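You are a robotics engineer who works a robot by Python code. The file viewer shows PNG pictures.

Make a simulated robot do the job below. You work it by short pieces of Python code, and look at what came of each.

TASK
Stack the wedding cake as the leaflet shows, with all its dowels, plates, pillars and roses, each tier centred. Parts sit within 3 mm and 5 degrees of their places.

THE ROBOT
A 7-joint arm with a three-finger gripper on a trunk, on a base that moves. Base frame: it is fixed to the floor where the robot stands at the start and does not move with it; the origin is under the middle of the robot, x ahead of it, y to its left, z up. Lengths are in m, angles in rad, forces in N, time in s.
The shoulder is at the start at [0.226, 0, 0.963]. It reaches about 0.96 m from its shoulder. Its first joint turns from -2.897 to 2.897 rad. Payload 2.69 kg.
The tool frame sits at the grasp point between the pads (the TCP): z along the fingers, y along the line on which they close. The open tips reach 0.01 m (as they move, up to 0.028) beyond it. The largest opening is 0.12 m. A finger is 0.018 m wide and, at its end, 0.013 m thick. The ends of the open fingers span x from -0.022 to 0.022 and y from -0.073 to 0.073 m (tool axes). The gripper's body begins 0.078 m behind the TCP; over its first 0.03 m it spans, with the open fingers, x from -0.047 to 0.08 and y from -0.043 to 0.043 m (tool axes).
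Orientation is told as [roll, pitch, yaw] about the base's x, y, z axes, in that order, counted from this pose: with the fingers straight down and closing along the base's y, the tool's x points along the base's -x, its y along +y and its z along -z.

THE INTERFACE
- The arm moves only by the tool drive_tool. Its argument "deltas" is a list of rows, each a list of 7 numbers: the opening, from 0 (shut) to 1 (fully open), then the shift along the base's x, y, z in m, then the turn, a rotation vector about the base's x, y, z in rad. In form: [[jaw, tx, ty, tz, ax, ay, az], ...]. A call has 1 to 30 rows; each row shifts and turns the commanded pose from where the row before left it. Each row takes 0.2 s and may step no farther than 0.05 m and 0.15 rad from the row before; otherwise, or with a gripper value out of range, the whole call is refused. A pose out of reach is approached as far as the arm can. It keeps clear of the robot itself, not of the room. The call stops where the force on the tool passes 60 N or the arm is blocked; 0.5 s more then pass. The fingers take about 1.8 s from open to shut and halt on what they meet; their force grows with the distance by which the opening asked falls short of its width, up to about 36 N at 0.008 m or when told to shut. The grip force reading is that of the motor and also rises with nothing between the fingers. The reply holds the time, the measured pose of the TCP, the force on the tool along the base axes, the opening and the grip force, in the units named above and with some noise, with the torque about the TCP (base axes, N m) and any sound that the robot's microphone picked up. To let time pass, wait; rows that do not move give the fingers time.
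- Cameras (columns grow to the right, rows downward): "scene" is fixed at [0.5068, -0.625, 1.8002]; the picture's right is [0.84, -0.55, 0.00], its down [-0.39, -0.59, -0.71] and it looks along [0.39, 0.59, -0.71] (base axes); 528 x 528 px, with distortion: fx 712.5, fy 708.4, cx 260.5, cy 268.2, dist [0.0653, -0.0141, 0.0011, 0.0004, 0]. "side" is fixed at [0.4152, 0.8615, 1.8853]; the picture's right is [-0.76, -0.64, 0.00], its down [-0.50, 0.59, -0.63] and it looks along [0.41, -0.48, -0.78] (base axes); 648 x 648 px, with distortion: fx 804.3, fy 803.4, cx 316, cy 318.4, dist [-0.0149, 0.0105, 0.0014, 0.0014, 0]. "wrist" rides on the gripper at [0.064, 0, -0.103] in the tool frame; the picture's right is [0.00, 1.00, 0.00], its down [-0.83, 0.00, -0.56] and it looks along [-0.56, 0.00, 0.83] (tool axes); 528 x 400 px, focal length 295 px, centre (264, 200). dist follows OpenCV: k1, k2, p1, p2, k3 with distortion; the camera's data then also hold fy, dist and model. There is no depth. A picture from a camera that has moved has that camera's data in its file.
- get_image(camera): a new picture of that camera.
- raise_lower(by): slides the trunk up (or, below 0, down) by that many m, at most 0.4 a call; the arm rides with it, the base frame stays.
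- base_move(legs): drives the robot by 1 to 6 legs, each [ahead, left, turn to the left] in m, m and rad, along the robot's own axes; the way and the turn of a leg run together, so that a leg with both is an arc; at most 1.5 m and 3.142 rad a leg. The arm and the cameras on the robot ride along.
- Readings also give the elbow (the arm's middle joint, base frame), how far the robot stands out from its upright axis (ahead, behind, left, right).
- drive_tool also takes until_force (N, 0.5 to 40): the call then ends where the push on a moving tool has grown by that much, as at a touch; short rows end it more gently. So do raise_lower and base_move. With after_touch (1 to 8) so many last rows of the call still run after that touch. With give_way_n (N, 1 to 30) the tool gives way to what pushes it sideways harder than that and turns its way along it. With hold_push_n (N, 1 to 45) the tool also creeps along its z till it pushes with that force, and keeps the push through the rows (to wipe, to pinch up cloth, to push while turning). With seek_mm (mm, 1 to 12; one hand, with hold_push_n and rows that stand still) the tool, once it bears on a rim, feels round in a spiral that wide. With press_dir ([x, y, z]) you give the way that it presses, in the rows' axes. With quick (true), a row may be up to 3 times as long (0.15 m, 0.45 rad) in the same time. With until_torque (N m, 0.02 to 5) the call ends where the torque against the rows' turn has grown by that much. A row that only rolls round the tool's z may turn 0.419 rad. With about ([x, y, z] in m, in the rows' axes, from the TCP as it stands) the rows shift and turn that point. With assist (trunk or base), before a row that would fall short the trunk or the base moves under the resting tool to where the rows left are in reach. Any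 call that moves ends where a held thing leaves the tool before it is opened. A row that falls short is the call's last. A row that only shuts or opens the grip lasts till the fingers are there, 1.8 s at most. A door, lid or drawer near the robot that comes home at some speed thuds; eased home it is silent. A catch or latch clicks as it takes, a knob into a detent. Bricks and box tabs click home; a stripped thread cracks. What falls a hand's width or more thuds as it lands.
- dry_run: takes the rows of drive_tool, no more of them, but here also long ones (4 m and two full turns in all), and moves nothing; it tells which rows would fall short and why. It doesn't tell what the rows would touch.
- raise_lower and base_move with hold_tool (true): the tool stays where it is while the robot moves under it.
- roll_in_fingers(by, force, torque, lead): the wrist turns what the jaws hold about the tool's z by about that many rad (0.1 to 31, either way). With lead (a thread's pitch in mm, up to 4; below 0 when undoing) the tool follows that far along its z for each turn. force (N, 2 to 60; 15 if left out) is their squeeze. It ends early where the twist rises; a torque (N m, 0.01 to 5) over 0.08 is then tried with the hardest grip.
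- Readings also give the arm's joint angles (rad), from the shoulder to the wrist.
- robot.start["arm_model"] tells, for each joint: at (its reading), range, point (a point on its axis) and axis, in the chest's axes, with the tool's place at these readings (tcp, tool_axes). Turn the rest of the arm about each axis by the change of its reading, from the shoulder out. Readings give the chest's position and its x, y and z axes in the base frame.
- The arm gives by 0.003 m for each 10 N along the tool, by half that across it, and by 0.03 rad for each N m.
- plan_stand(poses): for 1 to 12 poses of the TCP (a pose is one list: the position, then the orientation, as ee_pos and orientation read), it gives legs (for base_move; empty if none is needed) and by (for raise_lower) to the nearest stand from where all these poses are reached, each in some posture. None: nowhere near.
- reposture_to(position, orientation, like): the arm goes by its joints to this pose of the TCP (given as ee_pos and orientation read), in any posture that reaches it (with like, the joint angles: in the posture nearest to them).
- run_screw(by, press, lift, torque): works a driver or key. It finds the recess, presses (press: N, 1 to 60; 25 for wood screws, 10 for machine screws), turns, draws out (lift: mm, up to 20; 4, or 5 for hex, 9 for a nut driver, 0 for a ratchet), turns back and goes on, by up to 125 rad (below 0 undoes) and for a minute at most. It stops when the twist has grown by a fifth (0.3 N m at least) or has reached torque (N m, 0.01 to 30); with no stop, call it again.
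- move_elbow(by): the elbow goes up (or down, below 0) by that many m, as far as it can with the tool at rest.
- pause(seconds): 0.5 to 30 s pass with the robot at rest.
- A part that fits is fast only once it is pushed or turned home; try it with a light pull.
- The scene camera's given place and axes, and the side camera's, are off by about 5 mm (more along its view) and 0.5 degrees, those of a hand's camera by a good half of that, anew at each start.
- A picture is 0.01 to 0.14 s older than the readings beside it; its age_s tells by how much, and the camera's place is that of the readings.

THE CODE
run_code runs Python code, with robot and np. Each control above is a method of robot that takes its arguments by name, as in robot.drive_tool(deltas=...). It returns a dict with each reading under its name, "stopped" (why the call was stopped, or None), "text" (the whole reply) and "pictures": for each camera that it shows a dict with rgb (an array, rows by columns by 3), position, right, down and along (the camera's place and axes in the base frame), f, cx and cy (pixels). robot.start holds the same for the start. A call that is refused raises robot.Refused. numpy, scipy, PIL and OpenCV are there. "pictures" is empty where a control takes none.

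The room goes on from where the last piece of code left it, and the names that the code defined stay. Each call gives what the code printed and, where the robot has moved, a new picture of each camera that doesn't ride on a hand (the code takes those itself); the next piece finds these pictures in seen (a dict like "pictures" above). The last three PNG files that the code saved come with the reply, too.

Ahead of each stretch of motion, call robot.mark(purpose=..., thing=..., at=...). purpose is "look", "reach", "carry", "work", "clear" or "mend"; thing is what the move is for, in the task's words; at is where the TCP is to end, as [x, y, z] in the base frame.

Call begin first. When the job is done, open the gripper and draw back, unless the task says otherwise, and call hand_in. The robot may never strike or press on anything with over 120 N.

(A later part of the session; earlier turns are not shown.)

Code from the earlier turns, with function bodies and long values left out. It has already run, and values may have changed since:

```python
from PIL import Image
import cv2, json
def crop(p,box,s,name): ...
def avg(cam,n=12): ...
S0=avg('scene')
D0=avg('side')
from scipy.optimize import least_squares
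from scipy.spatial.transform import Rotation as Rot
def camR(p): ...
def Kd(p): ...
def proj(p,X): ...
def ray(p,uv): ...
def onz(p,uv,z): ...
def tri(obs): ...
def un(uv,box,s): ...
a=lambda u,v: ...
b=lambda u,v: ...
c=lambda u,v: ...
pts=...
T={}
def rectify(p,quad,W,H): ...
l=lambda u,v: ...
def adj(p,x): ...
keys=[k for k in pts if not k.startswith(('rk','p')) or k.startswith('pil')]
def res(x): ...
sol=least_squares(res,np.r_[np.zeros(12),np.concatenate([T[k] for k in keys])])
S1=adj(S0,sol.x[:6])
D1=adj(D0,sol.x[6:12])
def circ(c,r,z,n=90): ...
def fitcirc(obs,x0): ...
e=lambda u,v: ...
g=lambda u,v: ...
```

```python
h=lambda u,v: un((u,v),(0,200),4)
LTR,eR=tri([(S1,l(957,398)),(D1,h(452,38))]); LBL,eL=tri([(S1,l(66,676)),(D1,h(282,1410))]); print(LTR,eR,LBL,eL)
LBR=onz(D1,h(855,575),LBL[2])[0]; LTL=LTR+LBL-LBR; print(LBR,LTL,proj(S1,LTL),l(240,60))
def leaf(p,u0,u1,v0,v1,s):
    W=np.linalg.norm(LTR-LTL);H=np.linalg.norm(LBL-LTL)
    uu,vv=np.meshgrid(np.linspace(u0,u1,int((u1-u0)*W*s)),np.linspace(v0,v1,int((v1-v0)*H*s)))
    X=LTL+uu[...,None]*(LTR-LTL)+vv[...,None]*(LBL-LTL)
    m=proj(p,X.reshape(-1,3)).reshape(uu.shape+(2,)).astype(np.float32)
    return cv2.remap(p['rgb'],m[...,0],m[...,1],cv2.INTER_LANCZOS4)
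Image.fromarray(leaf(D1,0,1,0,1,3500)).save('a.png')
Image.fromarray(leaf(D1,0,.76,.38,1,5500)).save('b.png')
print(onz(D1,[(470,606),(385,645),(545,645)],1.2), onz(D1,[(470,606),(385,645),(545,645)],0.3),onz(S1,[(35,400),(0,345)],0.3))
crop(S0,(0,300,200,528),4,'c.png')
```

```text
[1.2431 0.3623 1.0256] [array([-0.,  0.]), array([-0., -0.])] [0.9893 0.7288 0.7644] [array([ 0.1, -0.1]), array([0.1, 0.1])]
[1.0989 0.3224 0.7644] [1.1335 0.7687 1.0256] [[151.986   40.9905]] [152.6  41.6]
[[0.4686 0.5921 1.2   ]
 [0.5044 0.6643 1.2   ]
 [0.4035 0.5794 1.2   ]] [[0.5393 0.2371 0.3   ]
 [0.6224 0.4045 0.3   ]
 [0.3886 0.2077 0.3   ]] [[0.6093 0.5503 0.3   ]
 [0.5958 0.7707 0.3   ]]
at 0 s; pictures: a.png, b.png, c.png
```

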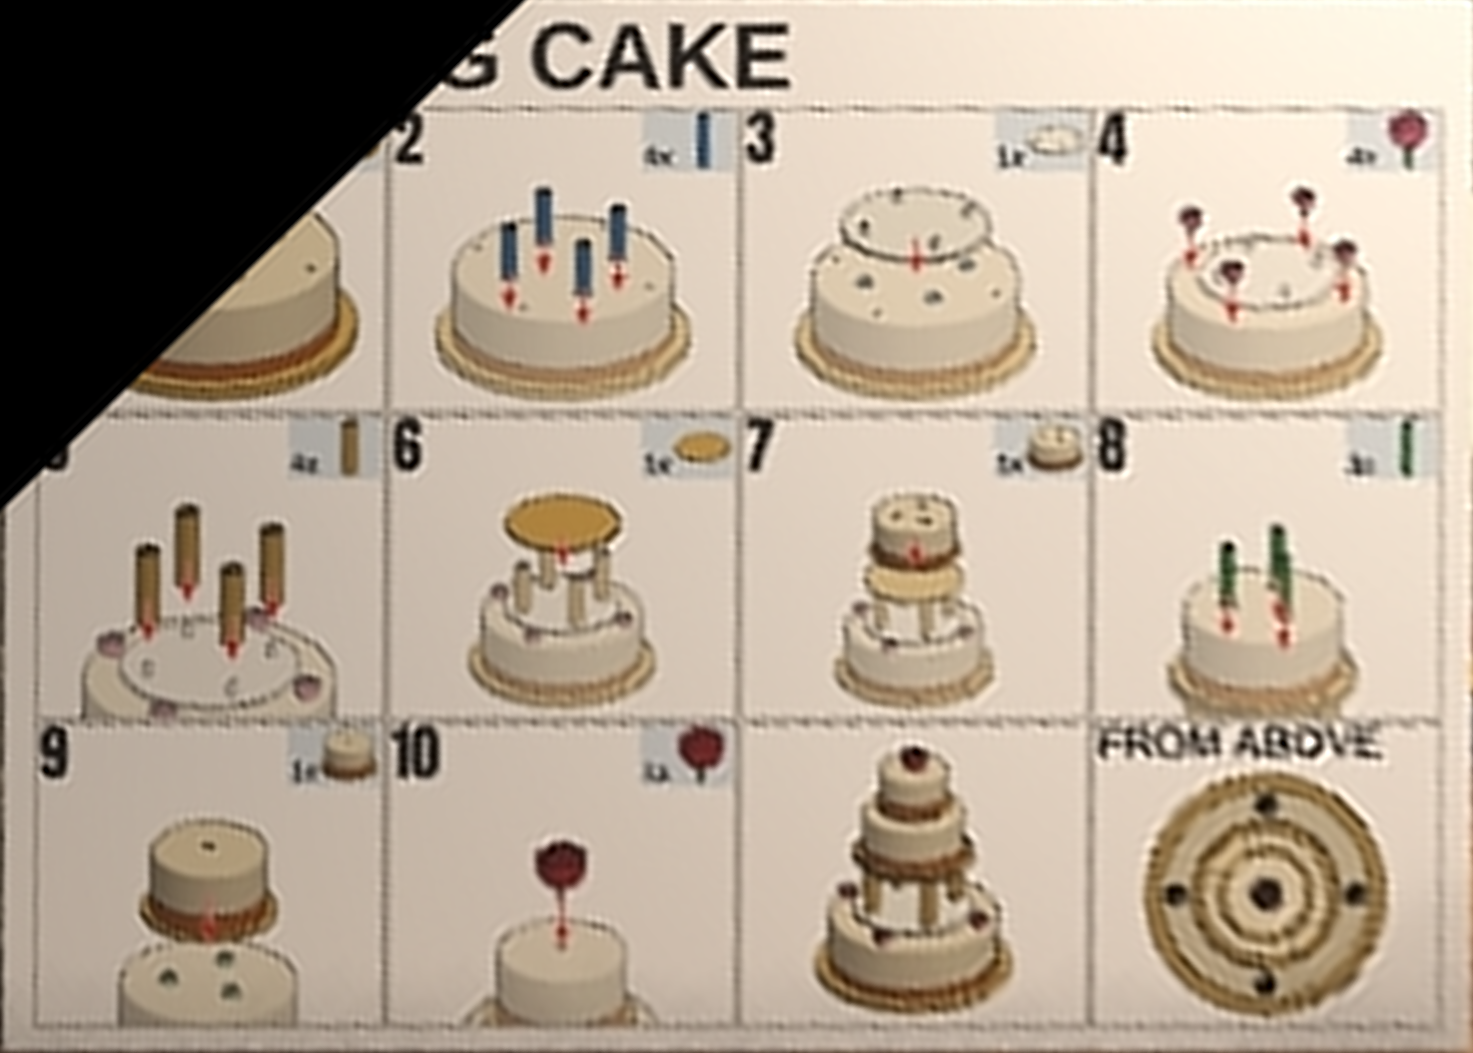

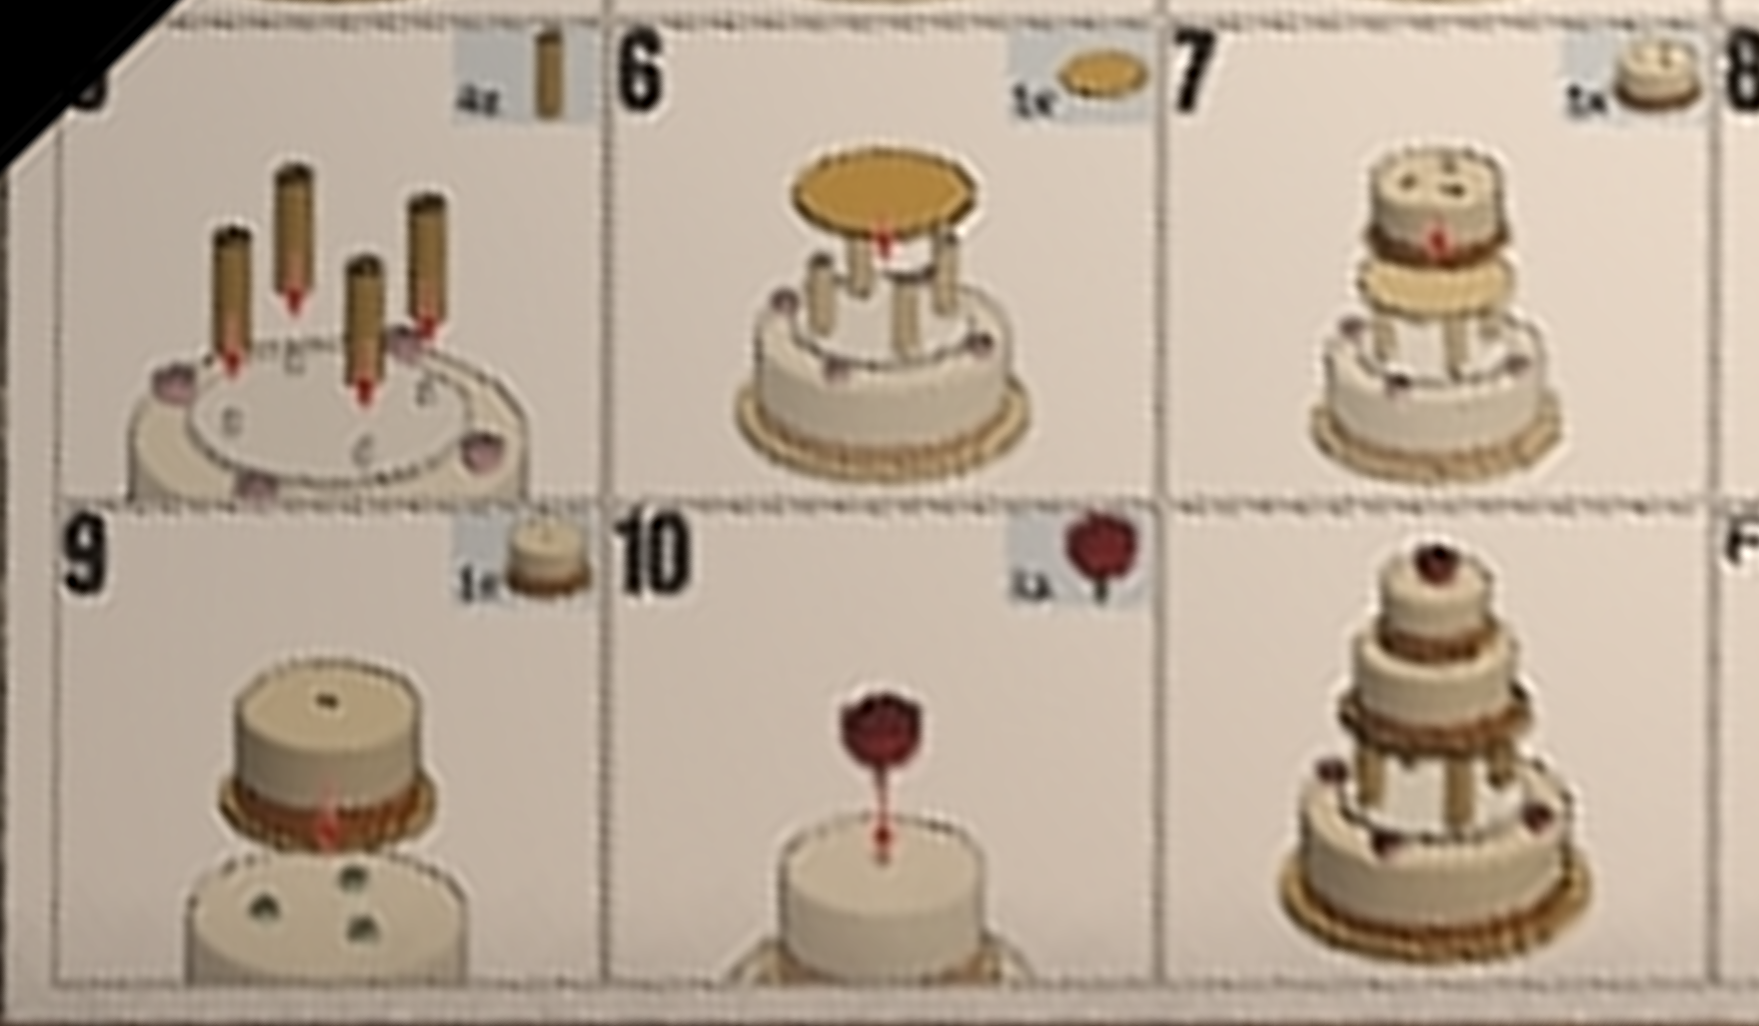

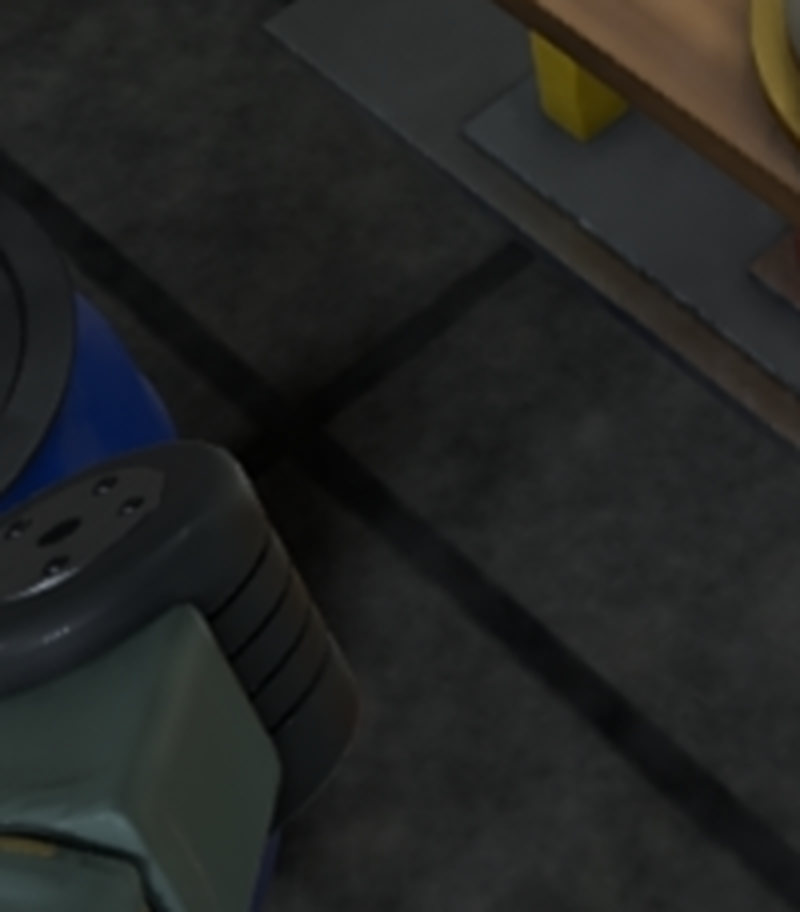

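```python
C=np.array([1.0242,0.1640]); TH=np.radians(15); U=np.array([np.cos(TH),np.sin(TH),0]); V=np.array([-np.sin(TH),np.cos(TH),0]); Z=np.array([0,0,1.])
def tf(X):
    X=np.atleast_2d(X); d=X[:,:2]-C; return np.c_[d@U[:2],d@V[:2],X[:,2]]
def ft(u,v,z): return np.r_[C,0]+u*U+v*V+z*Z
def gam(p,gm=.5): return (255*(p['rgb']/255.)**gm).astype(np.uint8)
crop(gam(D0),(360,570,580,648),5,'a.png')
k=lambda u,v: un((u,v),(0,300),4)
print('barrel lid',fitcirc([(S1,[k(0,190),k(50,245),k(75,320),k(55,420),k(5,490)]),(D1,[(386,645),(410,619),(440,607),(470,605),(500,611),(525,626),(544,646)])],[.45,.5,.17,.6]))
W0=avg('wrist',6); Image.fromarray(cv2.resize(gam(W0,.7),None,fx=2.5,fy=2.5,interpolation=cv2.INTER_CUBIC)).save('b.png')
# top-down views at table height from both cameras
def ortho(p,z,u0,u1,v0,v1,s,gm=1):
    vv,uu=np.meshgrid(np.arange(v1,v0,-1/s),np.arange(u1,u0,-1/s))
    X=np.r_[C,0]+uu[...,None]*U+vv[...,None]*V+z*Z
    m=proj(p,X.reshape(-1,3)).reshape(uu.shape+(2,)).astype(np.float32)
    return cv2.remap(gam(p,gm),m[...,0],m[...,1],cv2.INTER_CUBIC)
Image.fromarray(np.vstack([ortho(S1,.762,-.25,.45,-.55,.65,1000,.8),ortho(D1,.762,-.25,.45,-.55,.65,1000,.8)])).save('c.png')
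AM=robot.start['arm_model']
def fk(q,chest=np.zeros(3),hd=0,full=False):
    R=np.eye(3); t=np.zeros(3); P=[]; A=[]
    for i in range(7):
        p0=np.array(AM['point'][i]); ax=np.array(AM['axis'][i]); ax=ax/np.linalg.norm(ax)
        P.append(R@p0+t); A.append(R@ax)
        Ri=Rot.from_rotvec(ax*(q[i]-AM['at'][i])).as_matrix()
        t=t+R@(p0-Ri@p0); R=R@Ri
    H=Rot.from_euler('z',hd).as_matrix()
    p=H@(R@np.array(AM['tcp'])+t)+chest; Rt=H@R@np.array(AM['tool_axes']).T
    if full: return p,Rt,np.array(P)@H.T+chest,np.array(A)@H.T
    return p,Rt
p,R,Pj,Aj=fk(np.zeros(7),full=True); print(p,R,Pj,Aj,sep='\n')
```

```text
barrel lid (array([0.4332, 0.4654, 0.1554, 0.5581]), np.float64(0.0019504693070459267))
[ 0.1001 -0.     -0.9554]
[[-1.     -0.0003 -0.    ]
 [-0.0003  1.     -0.0001]
 [ 0.     -0.0001 -1.    ]]
[[ 0.1     0.      0.1   ]
 [ 0.1     0.      0.    ]
 [ 0.1    -0.     -0.108 ]
 [ 0.1353  0.     -0.36  ]
 [ 0.1001 -0.     -0.4752]
 [ 0.1001 -0.0001 -0.72  ]
 [ 0.1001 -0.0001 -0.79  ]]
[[ 0.      0.     -1.    ]
 [ 0.0001 -1.      0.    ]
 [ 0.     -0.0001 -1.    ]
 [ 0.0002 -1.      0.0001]
 [ 0.0001 -0.0001 -1.    ]
 [ 0.0003 -1.      0.    ]
 [-0.     -0.0001 -1.    ]]
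at 0 s; pictures: a.png, b.png, c.png
```

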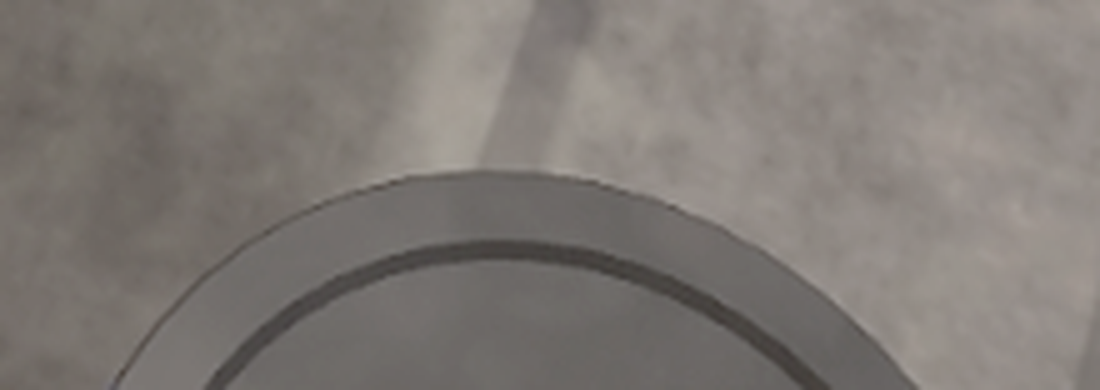

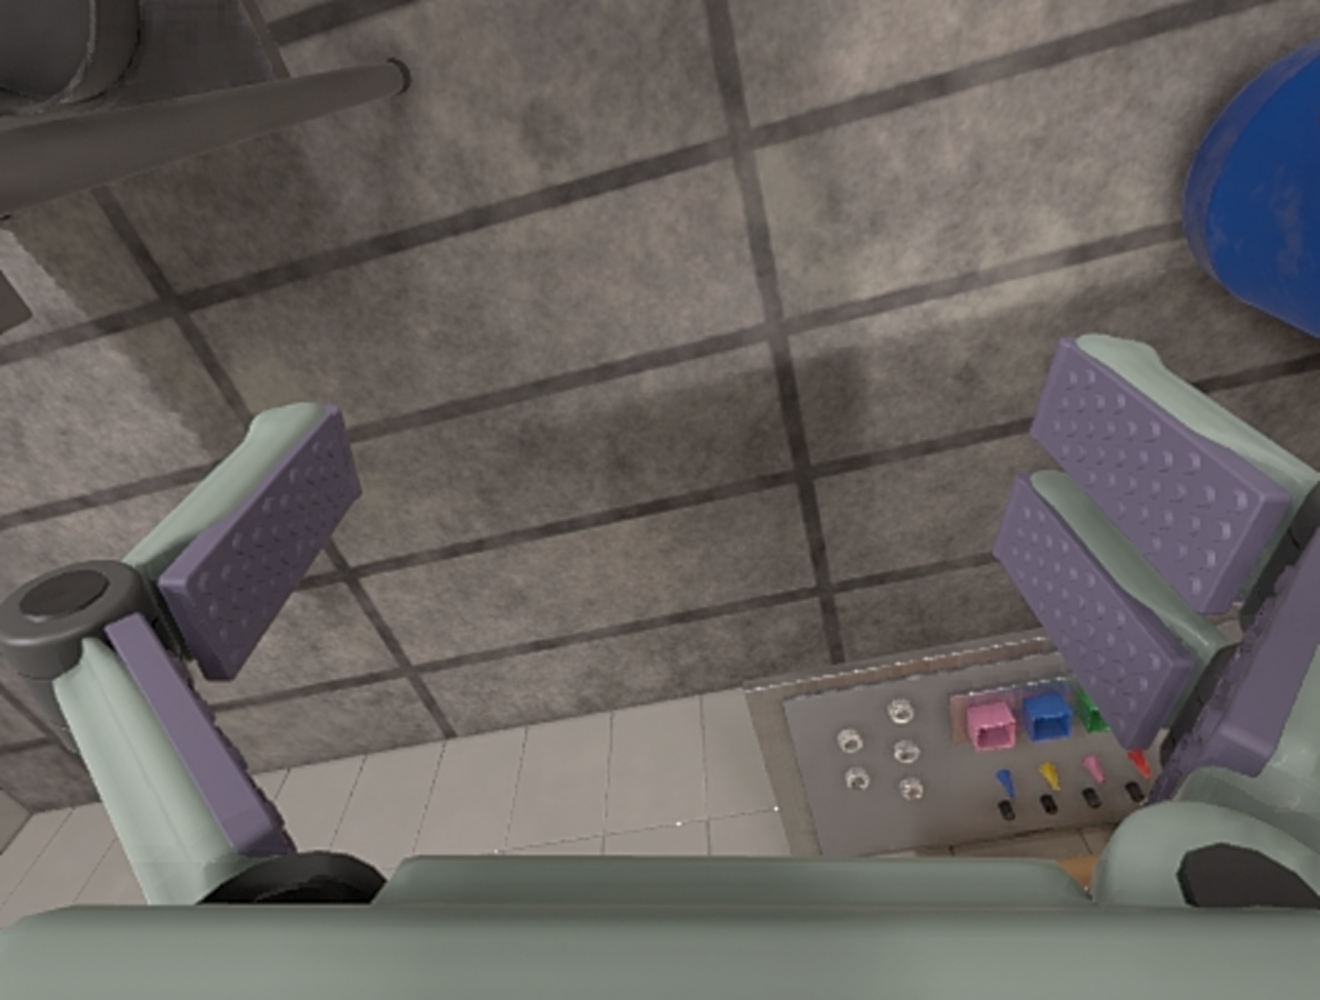

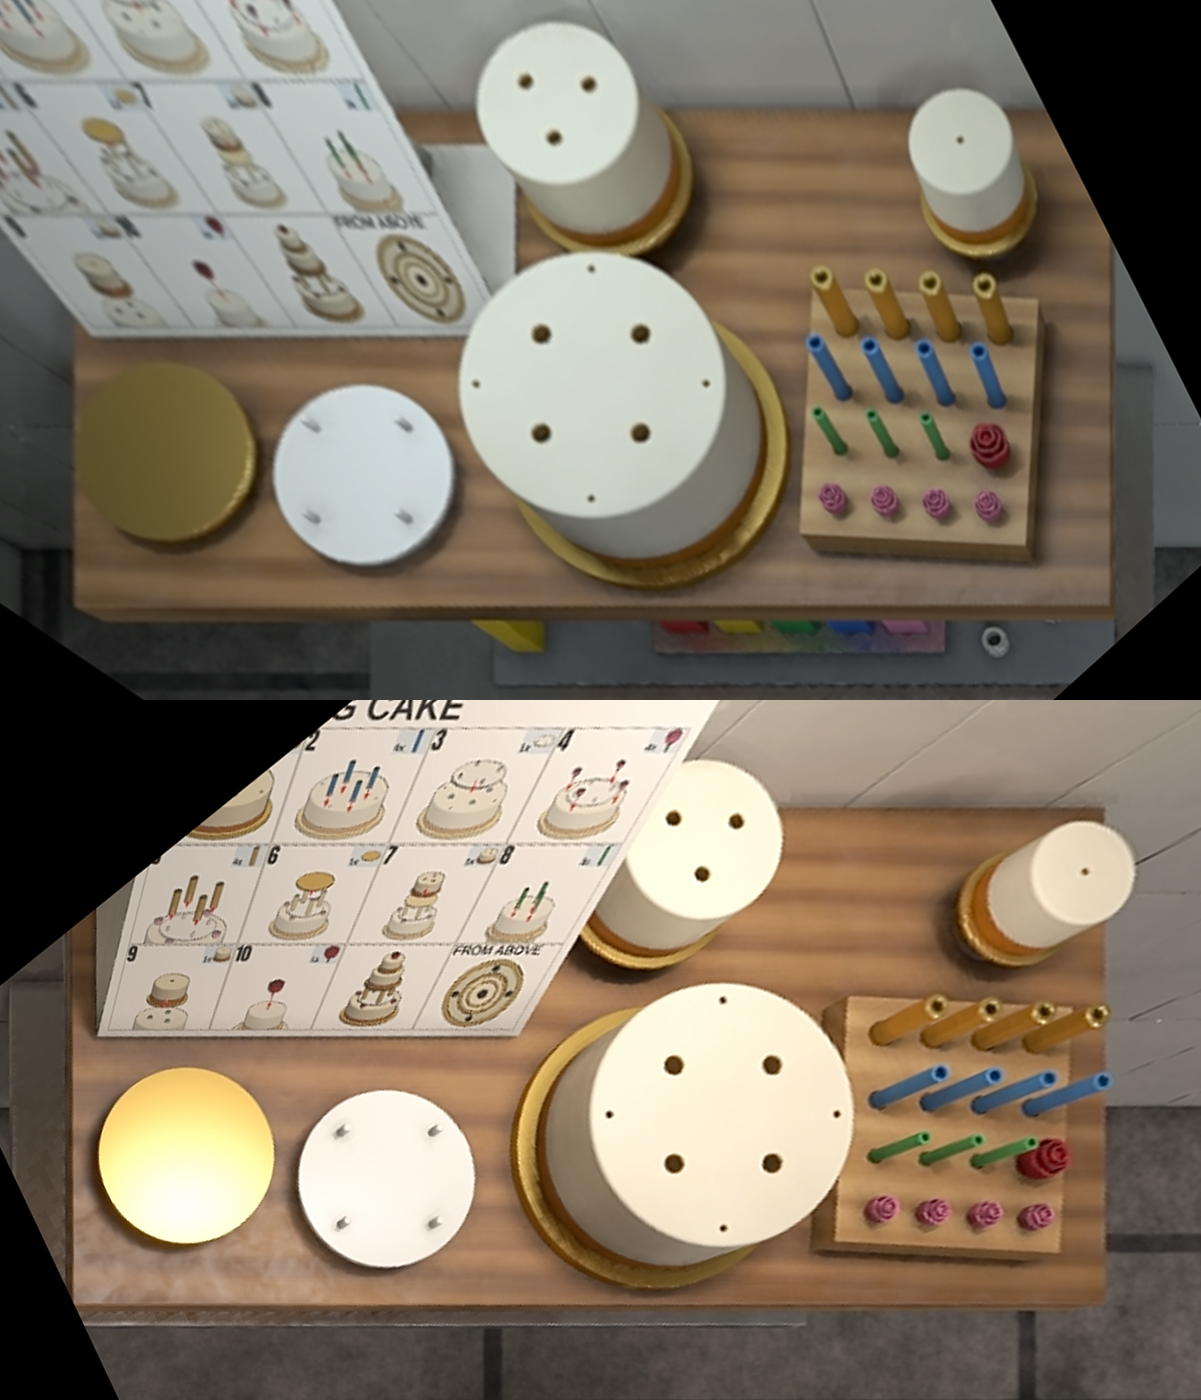

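```python
RNG=np.array(AM['range']); R0=np.diag([-1.,1,-1])
def Rtool(zdir,ydir):
    z=np.array(zdir,float); z/=np.linalg.norm(z); y=np.array(ydir,float); y-=z*(y@z); y/=np.linalg.norm(y); return np.c_[np.cross(y,z),y,z]
def Rdown(yaw): return Rot.from_euler('z',yaw).as_matrix()@R0
def Rside(az,pitch,up):  # az: heading of the fingers in the table frame; up=+1: the two fingers on top
    d=np.cos(az)*U+np.sin(az)*V; return Rtool(d*np.cos(pitch)-Z*np.sin(pitch),up*Z)
def rpy(R): return Rot.from_matrix(R@R0.T).as_euler('xyz')
def Rof(o): return Rot.from_euler('xyz',o).as_matrix()@R0
def Ry(a): return np.array([[np.cos(a),0,np.sin(a)],[0,1,0],[-np.sin(a),0,np.cos(a)]])
def Rz(a): return np.array([[np.cos(a),-np.sin(a),0],[np.sin(a),np.cos(a),0],[0,0,1]])
def ikall(p,R,sh,hd,n=72):
    """all branches, per swivel angle: list of (margin,q,elbow)"""
    H=Rz(hd); w=H.T@(p-R[:,2]*0.2354-sh); Rl=H.T@R; d=np.linalg.norm(w); L=np.hypot(.36,.0353)
    if d>2*L-1e-4: return []
    q4=2*np.arccos(d/2/L)+2*np.arctan2(.0353,.36); out=[]
    w0=np.array([.0353,0,-.36])+Ry(-q4)@np.array([-.0353,0,-.36]); e0=np.array([.0353,0,-.36])
    a0=w0/d; b0=e0-a0*(e0@a0); b0/=np.linalg.norm(b0); F0=np.c_[a0,b0,np.cross(a0,b0)]
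    a1=w/d; up=Z-a1*a1[2]; up/=np.linalg.norm(up); sd=np.cross(up,a1)
    for ps in np.linspace(-np.pi,np.pi,n,endpoint=False):
        b1=up*np.cos(ps)+sd*np.sin(ps); R3=np.c_[a1,b1,np.cross(a1,b1)]@F0.T
        e=-Rot.from_matrix(R3).as_euler('ZYZ'); M=(R3@Ry(-q4)).T@Rl@R0.T; f=-Rot.from_matrix(M).as_euler('ZYZ')
        wrap=lambda x:(x+np.pi)%(2*np.pi)-np.pi
        for ee in (e,np.array([e[0]+np.pi,-e[1],e[2]+np.pi])):
            for ff in (f,np.array([f[0]+np.pi,-f[1],f[2]+np.pi])):
                q=wrap(np.r_[ee,q4,ff]); m=np.minimum(q-RNG[:,0],RNG[:,1]-q).min()
                if m>0: out.append((m,q,H@R3@e0+sh,ps))
    return out
o=ikall(np.array(robot.start['ee_pos']),R0,np.array([.2268,-.0013,.964]),0)
print(min(o,key=lambda s:np.abs(s[1]-AM['at']).max()))
RD=Rdown(TH)
KP={'pil3':(T['pil3'],RD),'pil0':(T['pil0'],RD),'ros0':(T['ros0'],RD),'ros3':(T['ros3'],RD),'rosefront':(ft(-.105,0,.87),RD),'hB':(ft(-.045,-.045,.95),RD),'hD':(ft(.045,.045,.95),RD),
'white':(ft(0.01,.272,.79),RD),'toptier':(ft(.226,-.336,.83),RD),'toptierhi':(ft(.226,-.336,.95),RD),'toprose':(ft(0,0,1.13),RD),
'goldF+':(ft(-.08,.47,.78),Rside(0,.2,1)),'goldF-':(ft(-.08,.47,.78),Rside(0,.2,-1)),
'goldR+':(ft(0,-.07,.94),Rside(np.pi/2,0,1)),'goldR-':(ft(0,-.07,.94),Rside(np.pi/2,0,-1)),
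'goldFp+':(ft(-.07,0,.94),Rside(0,0,1)),'goldFp-':(ft(-.07,0,.94),Rside(0,0,-1)),
'mid+':(ft(.248-.03,.025-.055,.826),Rside(1.05,.2,1)),'mid-':(ft(.248-.03,.025-.055,.826),Rside(1.05,.2,-1))}
for ub,vb,hd in [(-.62,-.10,0),(-.58,-.10,0),(-.62,-.2,0),(-.6,-.15,-15),(-.6,-.2,20)]:
    hd=TH+np.radians(hd); B=ft(ub,vb,0); sh=B+Rz(hd)@np.array([.2268,0,0])+Z*1.03
    print('stand',B,hd,'barrel dist',np.hypot(*(B[:2]-[.433,.465])))
    for kk,(p,R) in KP.items():
        o=[s for s in ikall(p,R,sh,hd) if s[1][1]>0 and s[1][5]>0 and s[1][2]>0]
        if not o: print('  ',kk,None); continue
        s=max(o,key=lambda s:s[0]); print('  ',kk,round(s[0],2),s[1].round(2),tf(s[2])[0].round(2))
```

```text
(np.float64(0.012999673377531273), array([0.4059, 1.8749, 1.0536, 1.75  , 1.1424, 1.9941, 0.8113]), array([ 0.5255, -0.163 ,  1.0884]), np.float64(1.658062789394613))
stand [ 0.4512 -0.0931  0.    ] 0.2617993877991494 barrel dist 0.5583573469445784
   pil3 0.44 [-0.31  1.69  1.57  1.59  1.45  1.57  1.87] [-0.04 -0.02  1.07]
   pil0 0.44 [-0.68  1.7   1.55  1.77  1.44  1.56  2.05] [-0.09  0.1   1.08]
   ros0 0.2 [-0.87  1.9   1.68  2.37  1.41  1.26  1.69] [-0.15  0.14  1.14]
   ros3 0.4 [-0.41  1.74  1.63  2.16  1.47  1.43  1.41] [-0.05  0.01  1.09]
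   rosefront 0.13 [-1.62  1.98  1.45  2.44  1.21  1.34  2.34] [-0.37  0.23  1.18]
   hB 0.33 [-1.33  1.83  1.23  2.21  1.16  1.68  2.19] [-0.28  0.23  1.13]
   hD 0.31 [-1.29  1.83  1.36  1.86  1.26  1.7   2.53] [-0.26  0.22  1.13]
   white 0.01 [-1.33  2.15  2.27  1.62  0.89  0.98 -2.99] [-0.29  0.2   1.21]
   toptier 0.46 [-0.14  1.7   1.7   1.01  1.39  1.53  2.28] [-0.03 -0.08  1.07]
   toptierhi 0.3 [-0.09  1.85  1.63  0.89  1.32  1.7   2.34] [-0.05 -0.1   1.13]
   toprose 0.06 [-1.27  2.06  1.05  1.71  0.97  1.95  2.45] [-0.27  0.19  1.21]
   goldF+ 0.88 [-1.98  0.74  0.93  1.33  1.32  1.13 -0.34] [-0.47  0.15  0.78]
   goldF- 0.44 [-2.02  1.55  2.12  1.33 -0.43  0.75 -2.57] [-0.52  0.24  1.01]
   goldR+ 0.04 [ 0.29  0.39  0.23  1.99 -1.25  1.97 -2.26] [-0.23 -0.16  0.71]
   goldR- 0.04 [ 0.29  0.39  0.23  1.99 -1.25  1.97  0.88] [-0.23 -0.16  0.71]
   goldFp+ None
   goldFp- None
   mid+ 0.42 [ 0.11  0.45  0.19  1.67 -1.94  1.51 -2.58] [-0.21 -0.13  0.72]
   mid- 0.49 [ 0.11  0.45  0.19  1.67 -1.94  1.51  0.56] [-0.21 -0.13  0.72]
stand [ 0.4898 -0.0827  0.    ] 0.2617993877991494 barrel dist 0.5506496092444699
   pil3 0.44 [-0.35  1.7   1.56  1.73  1.44  1.56  1.76] [-0.01 -0.01  1.08]
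   pil0 0.45 [-0.73  1.7   1.54  1.91  1.44  1.56  1.96] [-0.06  0.11  1.08]
   ros0 0.08 [-0.88  2.07  1.72  2.48  1.35  1.09  1.63] [-0.12  0.12  1.2 ]
   ros3 0.3 [-0.39  1.82  1.66  2.26  1.44  1.34  1.3 ] [-0.02  0.    1.11]
   rosefront 0.02 [-1.77  2.14  1.43  2.55  1.12  1.18  2.41] [-0.38  0.2   1.23]
   hB 0.24 [-1.44  1.9   1.2   2.33  1.08  1.6   2.19] [-0.28  0.23  1.16]
   hD 0.32 [-1.39  1.83  1.32  1.99  1.23  1.69  2.49] [-0.26  0.23  1.13]
   white None
   toptier 0.45 [-0.23  1.72  1.68  1.24  1.4   1.52  2.14] [ 0.   -0.05  1.08]
   toptierhi 0.3 [-0.2   1.87  1.58  1.14  1.29  1.68  2.19] [-0.01 -0.07  1.14]
   toprose 0.07 [-1.37  2.05  0.98  1.82  0.91  1.94  2.41] [-0.26  0.2   1.21]
   goldF+ 0.8 [-2.06  0.73  0.94  1.35  1.3   1.19 -0.33] [-0.45  0.14  0.78]
   goldF- 0.42 [-2.1   1.56  2.12  1.35 -0.38  0.79 -2.58] [-0.51  0.23  1.01]
   goldR+ 0.02 [ 0.28  0.31  0.28  2.1  -1.2   1.98 -2.2 ] [-0.22 -0.15  0.7 ]
   goldR- 0.02 [ 0.28  0.31  0.28  2.1  -1.2   1.98  0.94] [-0.22 -0.15  0.7 ]
   goldFp+ None
   goldFp- None
   mid+ 0.46 [ 0.08  0.35  0.24  1.81 -1.93  1.55 -2.54] [-0.2  -0.12  0.7 ]
   mid- 0.46 [ 0.08  0.35  0.24  1.81 -1.93  1.55  0.6 ] [-0.2  -0.12  0.7 ]
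stand [ 0.4771 -0.1897  0.    ] 0.2617993877991494 barrel dist 0.6561359809692747
   pil3 0.44 [-0.57  1.7   1.55  1.74  1.44  1.56  1.96] [-0.07 -0.04  1.08]
   pil0 0.45 [-0.9   1.7   1.55  1.81  1.44  1.56  2.23] [-0.14  0.06  1.08]
   ros0 0.15 [-1.19  1.99  1.71  2.41  1.38  1.18  1.99] [-0.24  0.09  1.17]
   ros3 0.23 [-0.71  1.9   1.69  2.33  1.4   1.26  1.57] [-0.11 -0.    1.14]
   rosefront 0.27 [-1.8   1.89  1.48  2.3   1.27  1.43  2.65] [-0.44  0.14  1.15]
   hB 0.32 [-1.54  1.83  1.27  2.13  1.19  1.68  2.49] [-0.35  0.14  1.13]
   hD 0.23 [-1.39  1.77  1.34  1.71  1.34  1.77  2.77] [-0.3   0.14  1.11]
   white 0.21 [-1.38  1.96  2.17  1.27  0.98  1.17 -2.79] [-0.3   0.13  1.15]
   toptier 0.45 [-0.38  1.71  1.68  1.2   1.39  1.52  2.34] [-0.05 -0.1   1.08]
   toptierhi 0.3 [-0.35  1.87  1.59  1.09  1.3   1.69  2.39] [-0.06 -0.12  1.13]
   toprose 0.05 [-1.41  2.06  1.12  1.59  1.03  1.95  2.74] [-0.31  0.1   1.21]
   goldF+ 0.61 [-1.77  1.38  1.91  0.65 -0.12  1.08  0.3 ] [-0.43  0.15  0.95]
   goldF- 0.28 [-1.71  1.47  2.23  0.65 -0.5   1.11 -2.72] [-0.42  0.16  0.97]
   goldR+ 0.19 [ 0.01  0.31  0.28  2.11 -1.41  1.82 -2.27] [-0.25 -0.21  0.7 ]
   goldR- 0.19 [ 0.01  0.31  0.28  2.11 -1.41  1.82  0.87] [-0.25 -0.21  0.7 ]
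   goldFp+ None
   goldFp- None
   mid+ 0.49 [-0.11  0.41  0.21  1.73 -2.05  1.36 -2.51] [-0.22 -0.19  0.71]
   mid- 0.64 [-0.11  0.41  0.21  1.73 -2.05  1.36  0.63] [-0.22 -0.19  0.71]
stand [ 0.4835 -0.1362  0.    ] 0.0 barrel dist 0.6032948771884276
   pil3 0.44 [-0.87  1.7   1.55  1.8   1.44  1.56  1.95] [-0.07 -0.03  1.08]
   pil0 0.45 [-1.2   1.7   1.54  1.86  1.44  1.56  2.22] [-0.14  0.06  1.08]
   ros0 0.12 [-1.5   1.99  1.7   2.45  1.38  1.17  2.  ] [-0.24  0.09  1.17]
   ros3 0.19 [-1.01  1.9   1.68  2.38  1.41  1.26  1.55] [-0.11 -0.    1.14]
   rosefront 0.25 [-2.11  1.89  1.47  2.31  1.27  1.42  2.68] [-0.44  0.13  1.15]
   hB 0.32 [-1.85  1.83  1.26  2.15  1.18  1.68  2.52] [-0.35  0.14  1.13]
   hD 0.21 [-1.69  1.77  1.34  1.73  1.34  1.77  2.79] [-0.3   0.13  1.11]
   white 0.21 [-1.67  1.96  2.17  1.28  0.98  1.17 -2.77] [-0.3   0.12  1.15]
   toptier 0.44 [-0.69  1.72  1.68  1.27  1.4   1.51  2.31] [-0.04 -0.09  1.08]
   toptierhi 0.29 [-0.66  1.87  1.58  1.17  1.29  1.68  2.36] [-0.05 -0.11  1.14]
   toprose 0.05 [-1.72  2.06  1.11  1.61  1.02  1.95  2.76] [-0.31  0.1   1.21]
   goldF+ 0.52 [-1.99  1.38  1.98  0.55 -0.2   1.15  0.32] [-0.41  0.14  0.95]
   goldF- 0.26 [-1.96  1.45  2.23  0.55 -0.48  1.17 -2.75] [-0.4   0.15  0.96]
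   goldR+ 0.2 [-0.29  0.28  0.31  2.15 -1.42  1.81 -2.26] [-0.25 -0.22  0.69]
   goldR- 0.2 [-0.29  0.28  0.31  2.15 -1.42  1.81  0.88] [-0.25 -0.22  0.69]
   goldFp+ None
   goldFp- None
   mid+ 0.51 [-0.4   0.38  0.23  1.77 -2.06  1.36 -2.49] [-0.22 -0.19  0.71]
   mid- 0.65 [-0.4   0.38  0.23  1.77 -2.06  1.36  0.65] [-0.22 -0.19  0.71]
stand [ 0.4964 -0.1845  0.    ] 0.6108652381980153 barrel dist 0.6525645241350175
   pil3 0.44 [-0.03  1.7   1.56  1.65  1.45  1.57  1.87] [-0.04 -0.02  1.08]
   pil0 0.44 [-0.39  1.7   1.55  1.81  1.44  1.56  2.07] [-0.1   0.09  1.08]
   ros0 0.16 [-0.59  1.99  1.71  2.4   1.38  1.18  1.75] [-0.16  0.13  1.17]
   ros3 0.34 [-0.13  1.82  1.67  2.22  1.43  1.35  1.42] [-0.06  0.01  1.11]
   rosefront 0.13 [-1.34  1.98  1.45  2.43  1.22  1.34  2.42] [-0.39  0.21  1.18]
   hB 0.33 [-1.05  1.83  1.23  2.22  1.16  1.68  2.25] [-0.29  0.21  1.13]
   hD 0.31 [-0.99  1.83  1.36  1.85  1.26  1.7   2.58] [-0.27  0.21  1.13]
   white 0.03 [-1.    2.14  2.28  1.57  0.88  0.99 -2.93] [-0.29  0.18  1.2 ]
   toptier 0.46 [0.14 1.71 1.69 1.1  1.39 1.53 2.26] [-0.03 -0.08  1.08]
   toptierhi 0.3 [0.18 1.86 1.61 0.99 1.31 1.7  2.32] [-0.04 -0.1   1.13]
   toprose 0.06 [-0.97  2.06  1.05  1.71  0.97  1.95  2.51] [-0.28  0.17  1.21]
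   goldF+ 1.1 [-1.73  1.06  1.4   1.22  0.77  0.9  -0.11] [-0.51  0.17  0.86]
   goldF- 0.39 [-1.64  1.54  2.11  1.22 -0.39  0.81 -2.62] [-0.5   0.22  1.  ]
   goldR+ 0.07 [ 0.57  0.35  0.25  2.04 -1.28  1.94 -2.26] [-0.24 -0.17  0.7 ]
   goldR- 0.07 [ 0.57  0.35  0.25  2.04 -1.28  1.94  0.89] [-0.24 -0.17  0.7 ]
   goldFp+ None
   goldFp- None
   mid+ 0.44 [ 0.4   0.42  0.21  1.71 -1.96  1.49 -2.56] [-0.21 -0.14  0.72]
   mid- 0.52 [ 0.4   0.42  0.21  1.71 -1.96  1.49  0.58] [-0.21 -0.14  0.72]
at 0 s; pictures: none, as the robot has not moved
```

```python
L=[robot.get_image(camera='wrist')['pictures']['wrist'] for i in range(6)]
for p in L: print(p['position'],p['right'],p['along'])
robot.mark(purpose='reach',thing='blue dowel',at=[1.115,-0.022,0.83])
r=robot.raise_lower(by=0.06); print(r['text'])
r=robot.base_move(legs=[[0.449,-0.251,0.262]]); print(r['text'])
W1=avg('wrist',6); Image.fromarray(cv2.resize(W1['rgb'],None,fx=2,fy=2,interpolation=cv2.INTER_CUBIC)).save('a.png')
```

```text
[ 0.2617 -0.4188  1.1194] [-0.0031  1.      0.0017] [ 0.5563  0.0031 -0.831 ]
[ 0.2617 -0.4188  1.1194] [-0.0031  1.      0.0017] [ 0.5563  0.0031 -0.831 ]
[ 0.2617 -0.4188  1.1194] [-0.0031  1.      0.0017] [ 0.5563  0.0031 -0.831 ]
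[ 0.2617 -0.4188  1.1194] [-0.0031  1.      0.0017] [ 0.5563  0.0031 -0.831 ]
[ 0.2617 -0.4188  1.1194] [-0.0031  1.      0.0017] [ 0.5563  0.0031 -0.831 ]
[ 0.2617 -0.4188  1.1194] [-0.0031  1.      0.0017] [ 0.5563  0.0031 -0.831 ]
time: 1.3
ee_pos: [0.3267, -0.4179, 1.0738]
orientation: [0.001, 0.001, 0.0]
force: [0.0, -0.7, 0.4]
torque: [0.02, 0.0, 0.0]
finger_gap: 0.1202
finger_force: 0.0
joint angles: [0.393, 1.897, 1.073, 1.747, 1.127, 1.97, 0.827]
elbow: [0.5222, -0.1565, 1.1554]
trunk travel left (down, up): [-0.6, 0.013]
robot x, y, heading: [-0.0002, 0.0019, 0.003]
stands out: [0.594, 0.306, 0.306, 0.5]
chest position: [0.1265, -0.0003, 1.0241]
chest axes: [[1.0, 0.0, -0.0002], [0.0, 1.0, 0.0001], [0.0002, -0.0001, 1.0]]
time: 4.6
ee_pos: [0.8984, -0.5123, 1.0745]
orientation: [0.001, 0.001, 0.254]
force: [-0.5, 0.2, -0.9]
torque: [0.0, -0.04, 0.02]
finger_gap: 0.1202
finger_force: 0.1
joint angles: [0.393, 1.899, 1.072, 1.745, 1.126, 1.97, 0.827]
elbow: [1.0236, -0.2104, 1.1538]
trunk travel left (down, up): [-0.601, 0.012]
robot x, y, heading: [0.4775, -0.1894, 0.256]
stands out: [0.594, 0.306, 0.306, 0.5]
chest position: [0.5992, -0.1582, 1.0235]
chest axes: [[0.9678, 0.2519, -0.0002], [-0.2519, 0.9678, 0.0001], [0.0002, 0.0, 1.0]]
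at 5 s; pictures: scene, side, a.png
```

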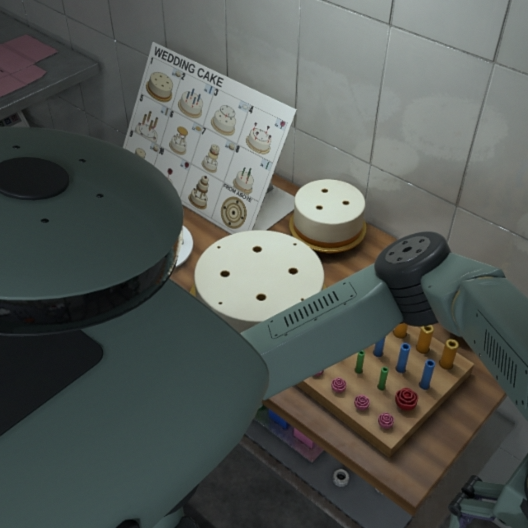

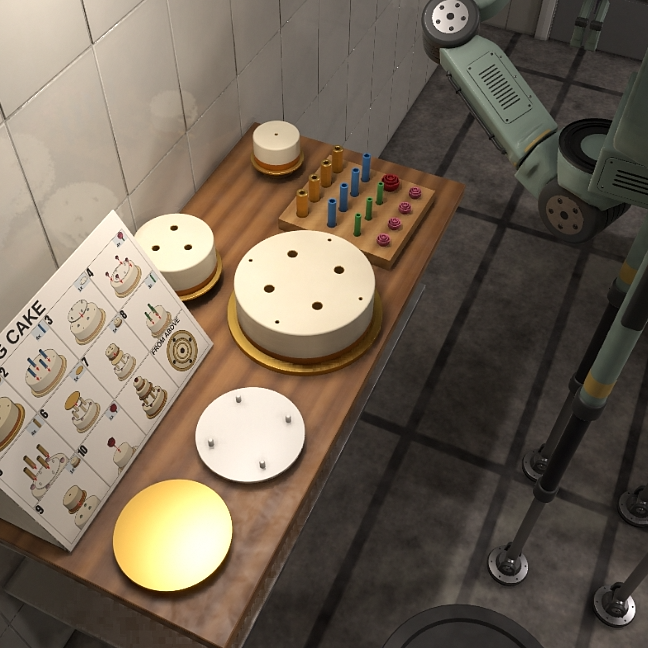

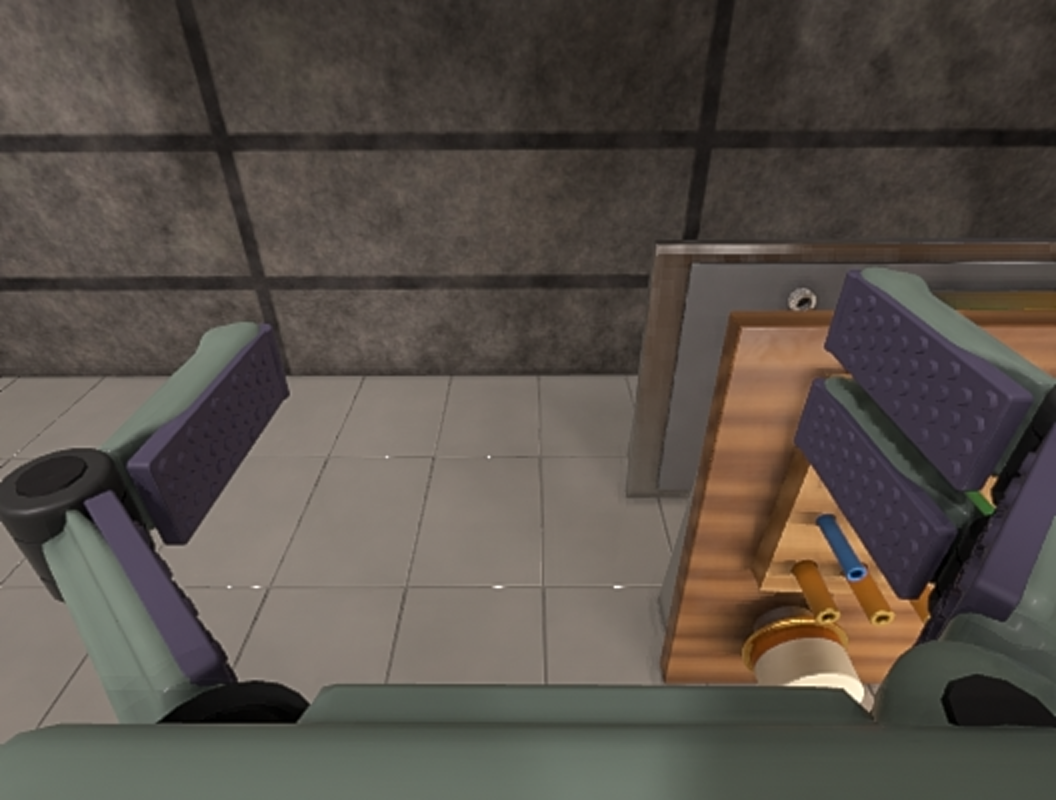

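```python
from scipy.spatial.transform import Slerp
from scipy.ndimage import gaussian_filter1d
LAST=[r]; JAW=[1.0]; LOG=[]
def wpose():
    p=robot.get_image(camera='wrist')['pictures']['wrist']; return p['position'].copy(),camR(p).T
def note_pose(r):
    LAST[0]=r; pc,Rc=wpose(); Rt=Rof(r['orientation']); LOG.append((np.array(r['ee_pos']),Rt,pc,Rc))
def mount():
    t=np.mean([Rt.T@(pc-p) for p,Rt,pc,Rc in LOG],0); R=Rot.from_matrix([Rt.T@Rc for p,Rt,pc,Rc in LOG]).mean().as_matrix(); return t,R
LOG.append((np.array(robot.start['ee_pos']),Rof(robot.start['orientation']),W0['position'],camR(W0).T)); note_pose(r)
def pose():
    r=LAST[0]; return np.array(r['ee_pos']),Rof(r['orientation'])
def plan(wps,v=0.035,w=0.11,blend=0.02,acc=0.012,start=None,jaw0=None):
    """wps: list of (pos,R or None,gap or None). Smooth rows through them, corners rounded."""
    p0,Ra=start if start is not None else pose()
    Ps=[p0];Rs=[Ra];Js=[JAW[0] if jaw0 is None else jaw0]
    for p,R,j in wps:
        Ps.append(np.array(p,float)); Rs.append(Rs[-1] if R is None else R); Js.append(Js[-1] if j is None else j/0.12)
    Ps=np.array(Ps); RR=Rot.from_matrix(Rs)
    ds=np.maximum(np.maximum(np.linalg.norm(np.diff(Ps,axis=0),axis=1),(RR[1:]*RR[:-1].inv()).magnitude()*v/w),1e-5)
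    s=np.r_[0,np.cumsum(ds)]; Lt=s[-1]; N=max(int(Lt/0.001),4); ss=np.linspace(0,Lt,N+1); h=Lt/N
    Pd=np.c_[[np.interp(ss,s,Ps[:,i]) for i in range(3)]].T; Qd=Slerp(s,RR)(np.clip(ss,0,Lt)).as_quat()
    for i in range(1,len(Qd)):
        if Qd[i]@Qd[i-1]<0: Qd[i]*=-1
    if blend>0 and len(wps)>1:
        m=min(N,int(2*blend/h)+1)
        def sm(A):
            E=np.vstack([2*A[0]-A[m:0:-1],A,2*A[-1]-A[-2:-m-2:-1]]); return gaussian_filter1d(E,blend/2/h,axis=0,mode='nearest')[m:m+N+1]
        P2=sm(Pd); P2[0]=Pd[0]; P2[-1]=Pd[-1]; Pd=P2; Q2=sm(Qd); Q2[0]=Qd[0]; Q2[-1]=Qd[-1]; Qd=Q2
    n=1
    while True:
        i=np.arange(n); st=np.minimum(v,acc*np.minimum(i+.6,n-i-.4))
        if st.sum()>=Lt: break
        n+=1
    sk=np.r_[0,np.cumsum(st)]*Lt/st.sum()
    Pk=np.c_[[np.interp(sk,ss,Pd[:,i]) for i in range(3)]].T; Rk=Rot.from_quat(np.c_[[np.interp(sk,ss,Qd[:,i]) for i in range(4)]].T); Jk=np.interp(sk,s,Js)
    return np.c_[np.clip(Jk[1:],0,1),np.diff(Pk,axis=0),(Rk[1:]*Rk[:-1].inv()).as_rotvec()]
def brief(r):
    print('t',r['time'],'pos',r['ee_pos'],'ori',r['orientation'],'F',r['force'],'T',r['torque'],'gap',r['finger_gap'],'gf',r['finger_force'],'STOP '+str(r['stopped']) if r['stopped'] else '')
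    known=('time','ee_pos','orientation','force','torque','finger_','joint angles','elbow','trunk travel','robot x','stands out','chest ')
    for ln in r['text'].split('\n'):
        if not ln.startswith(known): print('   >',ln)
def run(rows,**kw):
    rows=np.array(rows,float)
    for i in range(0,len(rows),30):
        r=robot.drive_tool(deltas=rows[i:i+30].tolist(),**kw); JAW[0]=float(rows[i:i+30][-1,0]); note_pose(r); brief(r)
        if r['stopped']: break
    return r
def go(wps,hold=0,kw={},**k):
    rows=plan(wps,**k)
    if hold: rows=np.vstack([rows]+[np.r_[rows[-1,0],np.zeros(6)]]*hold)
    return run(rows,**kw)
WP=[]
def shot(name=None,s=2,n=5):
    p=avg('wrist',n); p['tool']=pose(); p['gap']=LAST[0]['finger_gap']; WP.append(p)
    if name: Image.fromarray(cv2.resize(p['rgb'],None,fx=s,fy=s,interpolation=cv2.INTER_CUBIC)).save(name)
    return p
W1['tool']=pose(); W1['gap']=.12; WP.append(W1)
RD=Rdown(TH)
hov=np.r_[T['blu0'][:2],0.915]; mid=np.array([1.04,-0.17,1.0])
print(robot.dry_run(deltas=plan([(mid,RD,.07),(hov,RD,.034)]).tolist())['text'])
go([(mid,RD,.075)]); shot('a.png')
go([(hov,RD,.034)],hold=1); shot('b.png')
print(LAST[0]['joint angles'],LAST[0]['elbow'])
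for p,Rt,pc,Rc in LOG: print(Rt.T@(pc-p),Rot.from_matrix(Rt.T@Rc).as_rotvec())
```

```text
every row is in reach
t 7.7 pos [1.04, -0.1723, 1.0003] ori [-0.003, -0.001, 0.264] F [0.3, -0.1, -0.4] T [0.0, 0.04, 0.0] gap 0.0756 gf 0.1 
   > joints allow a turn about the tool's z of: [1.396, -4.712]
t 10.4 pos [1.115, -0.0218, 0.9159] ori [0.004, -0.001, 0.261] F [-0.3, 0.2, 0.0] T [0.01, -0.01, 0.0] gap 0.0345 gf 0.0 
   > joints allow a turn about the tool's z of: [0.873, -5.236]
[-1.019, 1.724, 1.33, 1.988, 1.333, 1.728, 2.129] [0.8353, 0.1954, 1.0903]
[ 0.0653  0.0001 -0.105 ] [-0.4639 -0.4615  1.518 ]
[ 0.0643  0.0001 -0.1035] [-0.461  -0.4616  1.5161]
[ 0.0636  0.0011 -0.1025] [-0.4619 -0.4587  1.5176]
[ 0.0644  0.001  -0.1009] [-0.465  -0.4597  1.5163]
at 10 s; pictures: scene, side, a.png, b.png
```

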